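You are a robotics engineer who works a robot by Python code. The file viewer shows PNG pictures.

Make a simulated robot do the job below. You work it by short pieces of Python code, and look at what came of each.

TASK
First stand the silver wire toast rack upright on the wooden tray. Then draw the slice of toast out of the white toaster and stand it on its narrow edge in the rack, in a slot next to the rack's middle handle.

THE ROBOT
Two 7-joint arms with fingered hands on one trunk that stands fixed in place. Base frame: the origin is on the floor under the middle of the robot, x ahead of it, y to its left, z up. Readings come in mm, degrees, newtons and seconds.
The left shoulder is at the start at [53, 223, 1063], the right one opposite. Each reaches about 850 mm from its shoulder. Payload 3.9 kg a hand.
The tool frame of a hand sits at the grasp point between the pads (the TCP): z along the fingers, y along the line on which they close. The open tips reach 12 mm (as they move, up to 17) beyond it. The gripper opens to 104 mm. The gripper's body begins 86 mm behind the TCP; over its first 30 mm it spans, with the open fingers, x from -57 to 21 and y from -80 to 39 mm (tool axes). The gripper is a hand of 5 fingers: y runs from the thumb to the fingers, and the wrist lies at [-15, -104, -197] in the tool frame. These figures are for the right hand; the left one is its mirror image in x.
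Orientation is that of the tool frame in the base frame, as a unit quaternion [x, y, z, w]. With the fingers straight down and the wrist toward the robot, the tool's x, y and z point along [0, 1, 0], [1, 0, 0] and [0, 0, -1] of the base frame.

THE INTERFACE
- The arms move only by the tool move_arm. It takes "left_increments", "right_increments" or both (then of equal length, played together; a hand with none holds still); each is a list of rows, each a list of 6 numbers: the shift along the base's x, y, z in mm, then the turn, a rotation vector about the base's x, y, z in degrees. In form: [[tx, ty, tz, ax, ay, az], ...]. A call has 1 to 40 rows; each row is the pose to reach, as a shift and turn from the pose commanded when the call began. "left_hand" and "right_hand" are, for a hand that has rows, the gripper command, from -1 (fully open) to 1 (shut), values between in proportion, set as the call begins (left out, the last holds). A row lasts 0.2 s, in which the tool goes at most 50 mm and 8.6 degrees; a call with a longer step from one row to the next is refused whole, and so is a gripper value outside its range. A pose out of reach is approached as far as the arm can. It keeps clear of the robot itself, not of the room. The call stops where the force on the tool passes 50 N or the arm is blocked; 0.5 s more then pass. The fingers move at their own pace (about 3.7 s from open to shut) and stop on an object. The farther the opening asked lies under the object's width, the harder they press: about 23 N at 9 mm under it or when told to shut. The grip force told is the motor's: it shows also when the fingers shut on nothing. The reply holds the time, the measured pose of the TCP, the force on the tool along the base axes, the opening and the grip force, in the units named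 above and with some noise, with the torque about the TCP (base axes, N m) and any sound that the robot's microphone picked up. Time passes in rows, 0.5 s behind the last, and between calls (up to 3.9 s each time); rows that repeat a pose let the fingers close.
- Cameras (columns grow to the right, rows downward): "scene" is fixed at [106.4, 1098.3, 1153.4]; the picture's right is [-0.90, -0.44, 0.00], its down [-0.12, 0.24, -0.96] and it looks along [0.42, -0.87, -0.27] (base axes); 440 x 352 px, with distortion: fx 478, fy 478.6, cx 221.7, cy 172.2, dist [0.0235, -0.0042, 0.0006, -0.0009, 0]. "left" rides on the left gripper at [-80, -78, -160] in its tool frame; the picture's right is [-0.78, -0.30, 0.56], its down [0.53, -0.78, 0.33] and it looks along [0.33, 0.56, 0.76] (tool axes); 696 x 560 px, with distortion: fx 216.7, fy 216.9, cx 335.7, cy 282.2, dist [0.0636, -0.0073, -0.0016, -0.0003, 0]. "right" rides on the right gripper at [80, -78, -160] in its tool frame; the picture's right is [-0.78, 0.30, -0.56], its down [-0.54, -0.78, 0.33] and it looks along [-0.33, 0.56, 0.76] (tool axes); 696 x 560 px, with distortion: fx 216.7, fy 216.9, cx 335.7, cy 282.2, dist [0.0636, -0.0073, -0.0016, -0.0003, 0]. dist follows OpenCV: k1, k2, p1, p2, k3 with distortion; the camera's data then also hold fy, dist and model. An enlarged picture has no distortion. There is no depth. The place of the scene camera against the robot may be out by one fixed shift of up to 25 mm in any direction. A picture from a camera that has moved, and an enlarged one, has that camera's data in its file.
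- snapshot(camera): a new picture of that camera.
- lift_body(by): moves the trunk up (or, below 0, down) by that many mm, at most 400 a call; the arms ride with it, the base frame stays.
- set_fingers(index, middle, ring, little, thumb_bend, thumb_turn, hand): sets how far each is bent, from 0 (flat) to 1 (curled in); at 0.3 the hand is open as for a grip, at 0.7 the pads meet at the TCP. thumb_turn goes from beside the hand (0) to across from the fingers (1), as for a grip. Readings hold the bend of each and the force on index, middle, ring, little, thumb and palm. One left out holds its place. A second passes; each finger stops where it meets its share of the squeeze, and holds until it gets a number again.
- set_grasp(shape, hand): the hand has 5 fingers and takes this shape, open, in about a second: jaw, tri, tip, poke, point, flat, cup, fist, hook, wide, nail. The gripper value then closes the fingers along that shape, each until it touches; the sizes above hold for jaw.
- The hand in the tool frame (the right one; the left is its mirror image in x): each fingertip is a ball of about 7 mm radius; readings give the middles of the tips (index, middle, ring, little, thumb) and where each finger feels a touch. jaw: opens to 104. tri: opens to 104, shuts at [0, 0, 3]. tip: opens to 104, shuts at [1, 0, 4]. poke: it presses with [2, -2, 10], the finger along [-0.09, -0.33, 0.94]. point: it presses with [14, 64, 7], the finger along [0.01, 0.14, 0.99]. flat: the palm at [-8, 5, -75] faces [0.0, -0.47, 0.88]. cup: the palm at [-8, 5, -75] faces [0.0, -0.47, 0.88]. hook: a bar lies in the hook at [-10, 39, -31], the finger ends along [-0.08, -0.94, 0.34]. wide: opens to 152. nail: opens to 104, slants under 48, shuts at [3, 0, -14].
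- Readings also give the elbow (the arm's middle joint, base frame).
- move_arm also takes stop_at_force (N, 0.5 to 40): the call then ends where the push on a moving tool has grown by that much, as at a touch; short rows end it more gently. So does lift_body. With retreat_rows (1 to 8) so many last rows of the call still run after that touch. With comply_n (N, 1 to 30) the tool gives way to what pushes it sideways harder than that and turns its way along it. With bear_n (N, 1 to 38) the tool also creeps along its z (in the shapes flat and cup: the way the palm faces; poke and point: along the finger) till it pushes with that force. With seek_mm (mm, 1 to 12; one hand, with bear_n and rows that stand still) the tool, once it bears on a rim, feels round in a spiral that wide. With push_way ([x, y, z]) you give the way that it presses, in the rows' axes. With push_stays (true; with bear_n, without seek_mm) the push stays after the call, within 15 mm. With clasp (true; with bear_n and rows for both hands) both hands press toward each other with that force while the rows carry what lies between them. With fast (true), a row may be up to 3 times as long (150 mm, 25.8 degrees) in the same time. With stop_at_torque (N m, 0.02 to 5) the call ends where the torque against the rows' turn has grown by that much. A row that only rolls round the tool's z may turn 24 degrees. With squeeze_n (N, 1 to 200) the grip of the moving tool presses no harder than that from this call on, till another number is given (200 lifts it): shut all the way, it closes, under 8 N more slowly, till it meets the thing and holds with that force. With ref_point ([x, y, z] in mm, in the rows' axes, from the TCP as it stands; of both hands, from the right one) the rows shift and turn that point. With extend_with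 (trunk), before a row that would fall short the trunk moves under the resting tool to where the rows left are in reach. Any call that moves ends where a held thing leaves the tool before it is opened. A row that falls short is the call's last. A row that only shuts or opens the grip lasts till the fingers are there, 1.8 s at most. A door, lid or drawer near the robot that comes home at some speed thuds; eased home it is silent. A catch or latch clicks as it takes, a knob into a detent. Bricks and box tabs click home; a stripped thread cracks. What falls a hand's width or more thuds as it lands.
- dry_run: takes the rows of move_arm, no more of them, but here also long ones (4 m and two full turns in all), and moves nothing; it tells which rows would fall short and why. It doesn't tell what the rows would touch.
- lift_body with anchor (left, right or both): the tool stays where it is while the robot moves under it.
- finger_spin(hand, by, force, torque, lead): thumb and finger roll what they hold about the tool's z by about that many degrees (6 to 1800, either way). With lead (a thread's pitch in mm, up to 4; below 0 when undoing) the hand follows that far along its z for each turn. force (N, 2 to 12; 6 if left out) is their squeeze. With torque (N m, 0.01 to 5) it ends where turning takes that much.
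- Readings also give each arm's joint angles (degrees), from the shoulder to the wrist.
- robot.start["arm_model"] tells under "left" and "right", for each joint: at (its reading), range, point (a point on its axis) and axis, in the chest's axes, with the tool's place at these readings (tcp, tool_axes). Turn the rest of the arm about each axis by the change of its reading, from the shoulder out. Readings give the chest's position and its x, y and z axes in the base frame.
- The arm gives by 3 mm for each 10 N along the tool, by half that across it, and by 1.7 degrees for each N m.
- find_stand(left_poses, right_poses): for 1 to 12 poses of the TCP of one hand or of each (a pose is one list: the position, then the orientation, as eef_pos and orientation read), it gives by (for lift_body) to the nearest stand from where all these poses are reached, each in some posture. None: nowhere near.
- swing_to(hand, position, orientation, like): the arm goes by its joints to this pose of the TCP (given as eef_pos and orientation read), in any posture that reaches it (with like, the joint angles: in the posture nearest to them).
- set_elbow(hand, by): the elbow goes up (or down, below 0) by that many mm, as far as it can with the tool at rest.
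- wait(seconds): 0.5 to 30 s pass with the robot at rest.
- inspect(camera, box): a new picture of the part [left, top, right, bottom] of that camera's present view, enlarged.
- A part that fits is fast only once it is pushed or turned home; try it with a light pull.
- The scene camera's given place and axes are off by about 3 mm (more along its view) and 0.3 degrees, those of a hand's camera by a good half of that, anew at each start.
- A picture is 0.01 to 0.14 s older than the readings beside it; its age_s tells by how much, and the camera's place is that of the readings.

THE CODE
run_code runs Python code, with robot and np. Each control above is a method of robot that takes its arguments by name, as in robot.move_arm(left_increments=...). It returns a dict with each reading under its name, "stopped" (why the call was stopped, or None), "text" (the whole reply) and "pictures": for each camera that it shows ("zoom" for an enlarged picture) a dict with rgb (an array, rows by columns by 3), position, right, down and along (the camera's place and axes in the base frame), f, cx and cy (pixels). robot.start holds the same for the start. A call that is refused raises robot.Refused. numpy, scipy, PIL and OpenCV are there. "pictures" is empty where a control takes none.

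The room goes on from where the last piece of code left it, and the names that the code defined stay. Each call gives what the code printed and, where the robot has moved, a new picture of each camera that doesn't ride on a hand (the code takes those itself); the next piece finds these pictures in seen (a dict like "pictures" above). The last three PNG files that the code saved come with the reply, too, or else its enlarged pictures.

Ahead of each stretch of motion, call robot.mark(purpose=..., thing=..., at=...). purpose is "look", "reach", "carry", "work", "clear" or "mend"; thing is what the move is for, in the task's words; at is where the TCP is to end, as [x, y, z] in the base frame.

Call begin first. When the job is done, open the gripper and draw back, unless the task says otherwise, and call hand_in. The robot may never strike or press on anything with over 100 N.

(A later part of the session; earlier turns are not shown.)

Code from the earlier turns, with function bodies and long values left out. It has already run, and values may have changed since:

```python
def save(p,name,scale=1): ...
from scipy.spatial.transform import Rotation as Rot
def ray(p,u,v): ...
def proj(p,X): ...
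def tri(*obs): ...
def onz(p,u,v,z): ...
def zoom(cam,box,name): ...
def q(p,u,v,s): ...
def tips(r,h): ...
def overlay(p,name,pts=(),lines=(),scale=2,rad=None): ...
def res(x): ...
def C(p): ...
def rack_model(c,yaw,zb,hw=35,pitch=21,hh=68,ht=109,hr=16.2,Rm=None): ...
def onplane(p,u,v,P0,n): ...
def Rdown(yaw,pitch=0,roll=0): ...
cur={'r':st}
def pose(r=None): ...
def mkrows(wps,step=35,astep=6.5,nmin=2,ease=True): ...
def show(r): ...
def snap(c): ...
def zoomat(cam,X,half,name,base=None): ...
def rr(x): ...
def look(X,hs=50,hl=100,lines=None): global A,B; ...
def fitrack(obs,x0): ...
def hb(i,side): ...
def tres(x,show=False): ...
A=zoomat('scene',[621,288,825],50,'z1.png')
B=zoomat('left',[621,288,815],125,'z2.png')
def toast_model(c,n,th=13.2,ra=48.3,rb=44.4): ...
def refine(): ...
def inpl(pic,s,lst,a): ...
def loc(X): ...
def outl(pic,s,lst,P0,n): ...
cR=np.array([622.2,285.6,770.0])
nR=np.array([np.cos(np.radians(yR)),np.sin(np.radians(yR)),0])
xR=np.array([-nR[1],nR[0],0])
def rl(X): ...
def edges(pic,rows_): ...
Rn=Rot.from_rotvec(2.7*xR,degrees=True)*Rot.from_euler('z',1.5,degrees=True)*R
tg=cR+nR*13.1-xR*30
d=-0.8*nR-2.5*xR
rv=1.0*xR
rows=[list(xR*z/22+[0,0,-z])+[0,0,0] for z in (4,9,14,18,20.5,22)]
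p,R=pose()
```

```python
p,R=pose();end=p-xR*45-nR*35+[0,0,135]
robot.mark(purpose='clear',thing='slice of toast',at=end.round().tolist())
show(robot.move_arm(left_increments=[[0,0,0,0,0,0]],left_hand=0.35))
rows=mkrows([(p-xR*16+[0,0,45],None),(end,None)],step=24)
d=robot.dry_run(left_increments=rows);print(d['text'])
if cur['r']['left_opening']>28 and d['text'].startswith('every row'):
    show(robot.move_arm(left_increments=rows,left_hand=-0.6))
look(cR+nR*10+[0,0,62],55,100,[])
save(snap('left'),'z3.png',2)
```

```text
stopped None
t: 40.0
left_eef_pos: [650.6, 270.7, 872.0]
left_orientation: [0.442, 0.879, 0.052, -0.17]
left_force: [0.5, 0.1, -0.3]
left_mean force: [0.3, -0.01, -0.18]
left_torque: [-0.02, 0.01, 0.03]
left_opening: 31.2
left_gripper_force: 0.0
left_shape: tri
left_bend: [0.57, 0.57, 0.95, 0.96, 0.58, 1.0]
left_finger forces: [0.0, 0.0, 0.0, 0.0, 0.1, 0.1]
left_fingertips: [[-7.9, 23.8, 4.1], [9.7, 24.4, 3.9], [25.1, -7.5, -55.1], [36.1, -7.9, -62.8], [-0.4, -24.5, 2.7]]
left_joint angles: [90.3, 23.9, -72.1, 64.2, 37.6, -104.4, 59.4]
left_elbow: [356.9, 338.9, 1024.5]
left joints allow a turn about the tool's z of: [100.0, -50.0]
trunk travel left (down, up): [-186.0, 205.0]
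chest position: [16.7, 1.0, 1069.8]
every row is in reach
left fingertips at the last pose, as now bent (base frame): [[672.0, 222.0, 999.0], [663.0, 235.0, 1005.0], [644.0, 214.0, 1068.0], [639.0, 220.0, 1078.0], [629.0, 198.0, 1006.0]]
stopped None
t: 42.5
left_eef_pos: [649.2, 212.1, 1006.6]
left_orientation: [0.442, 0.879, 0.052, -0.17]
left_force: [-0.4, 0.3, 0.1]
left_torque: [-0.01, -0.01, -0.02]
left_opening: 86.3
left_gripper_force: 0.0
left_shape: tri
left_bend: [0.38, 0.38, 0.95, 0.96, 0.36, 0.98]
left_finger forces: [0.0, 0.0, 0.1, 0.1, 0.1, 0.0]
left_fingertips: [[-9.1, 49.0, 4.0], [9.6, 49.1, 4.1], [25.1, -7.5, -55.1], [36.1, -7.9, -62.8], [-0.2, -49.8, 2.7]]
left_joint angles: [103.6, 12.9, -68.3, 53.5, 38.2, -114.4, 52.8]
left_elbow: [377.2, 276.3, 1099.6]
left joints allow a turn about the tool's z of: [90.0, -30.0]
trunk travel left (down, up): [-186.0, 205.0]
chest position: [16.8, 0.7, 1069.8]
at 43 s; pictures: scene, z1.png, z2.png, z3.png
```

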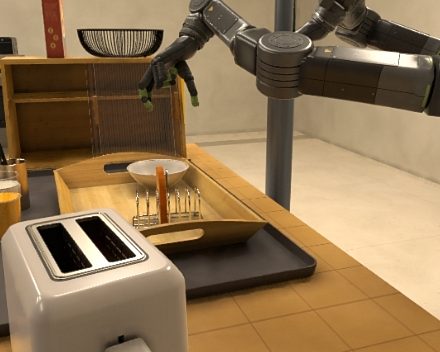

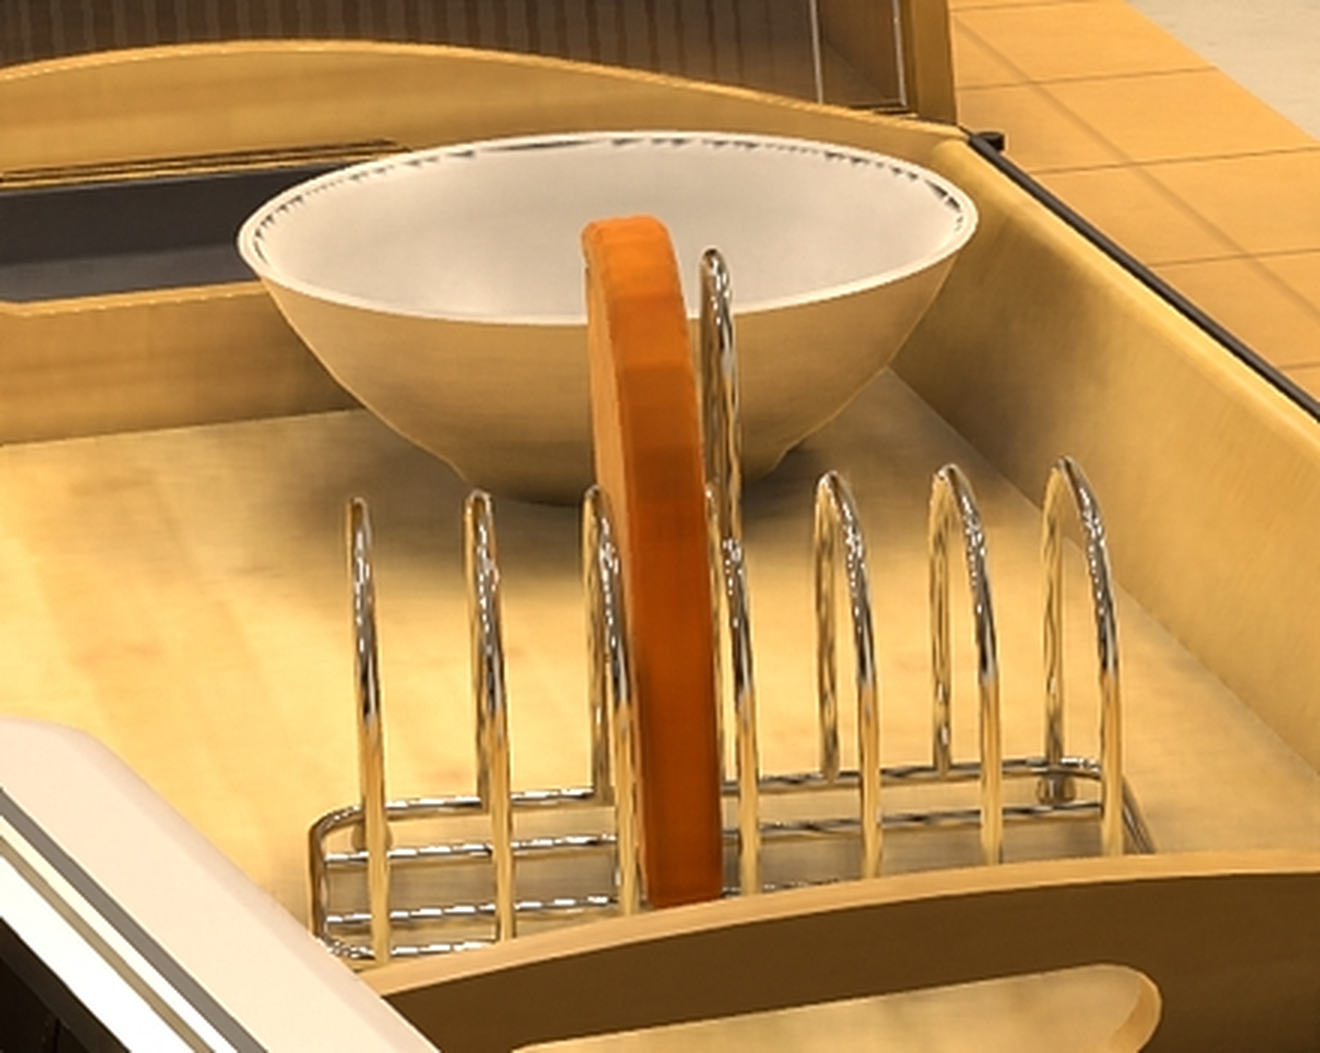

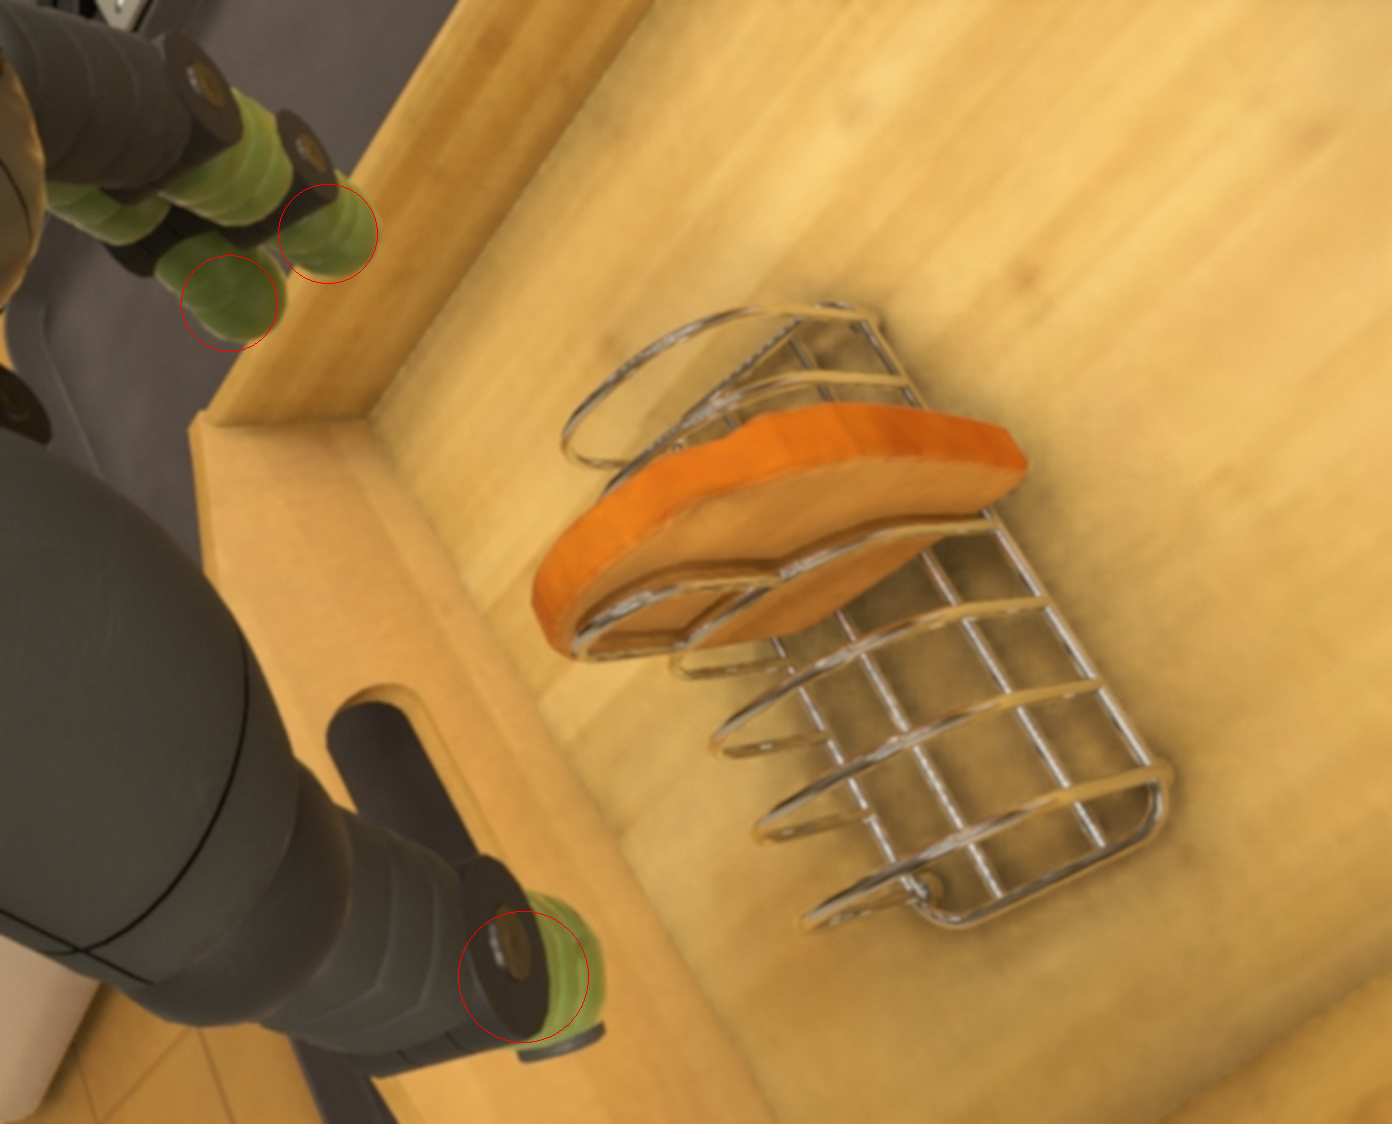

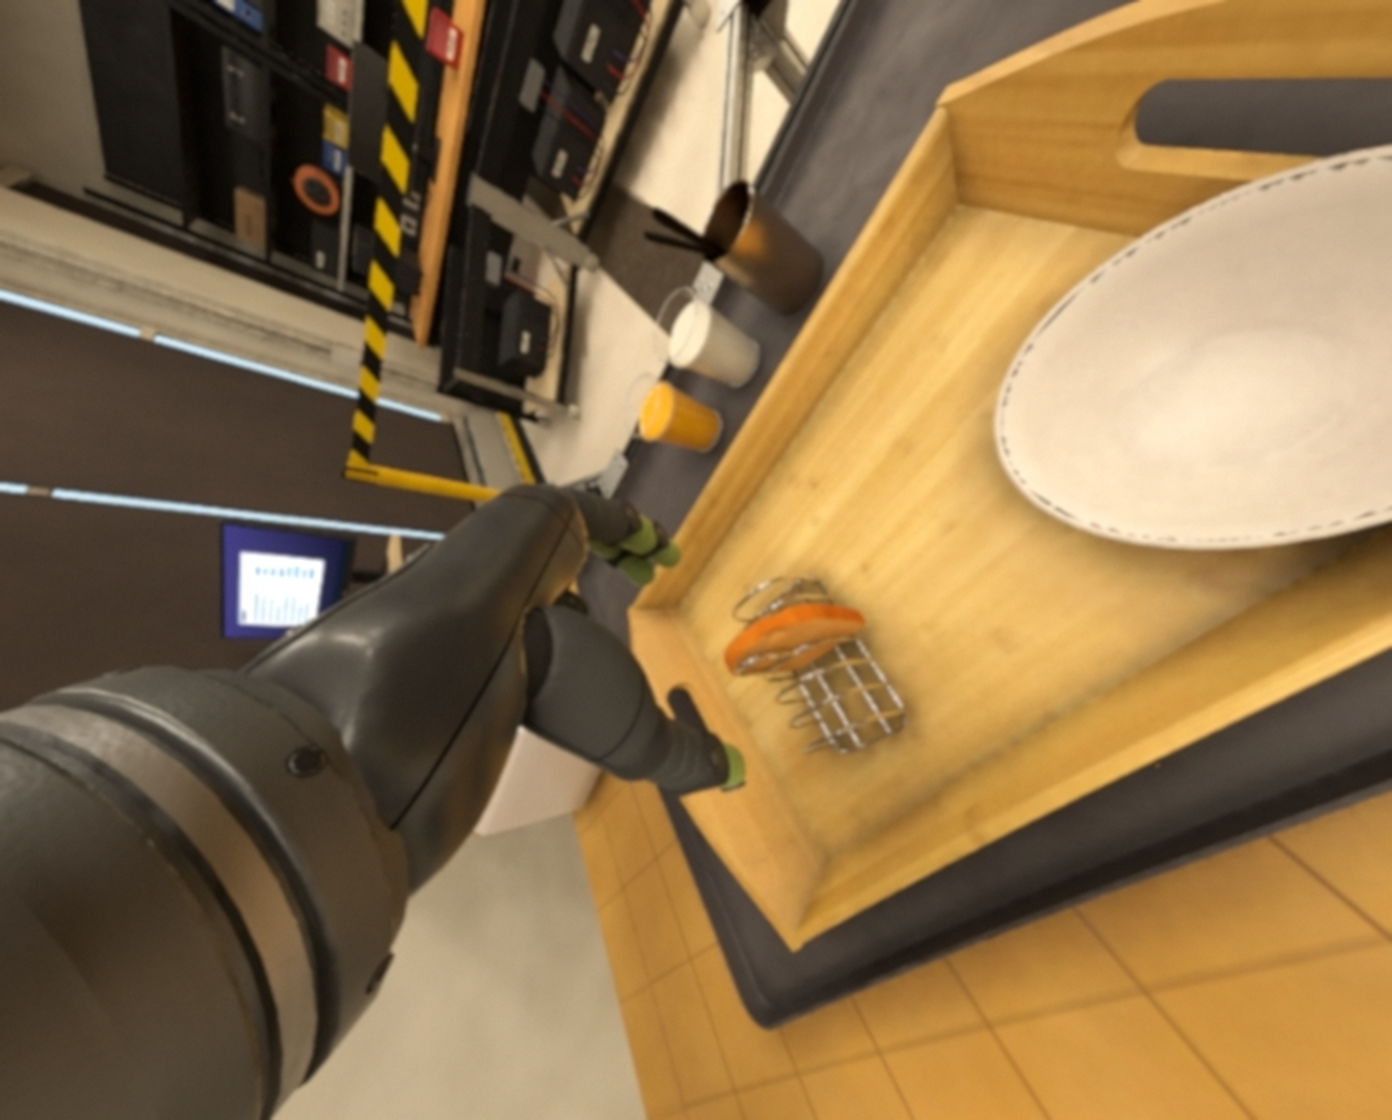

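Request:
hand_in()

```text
Handed in.
```

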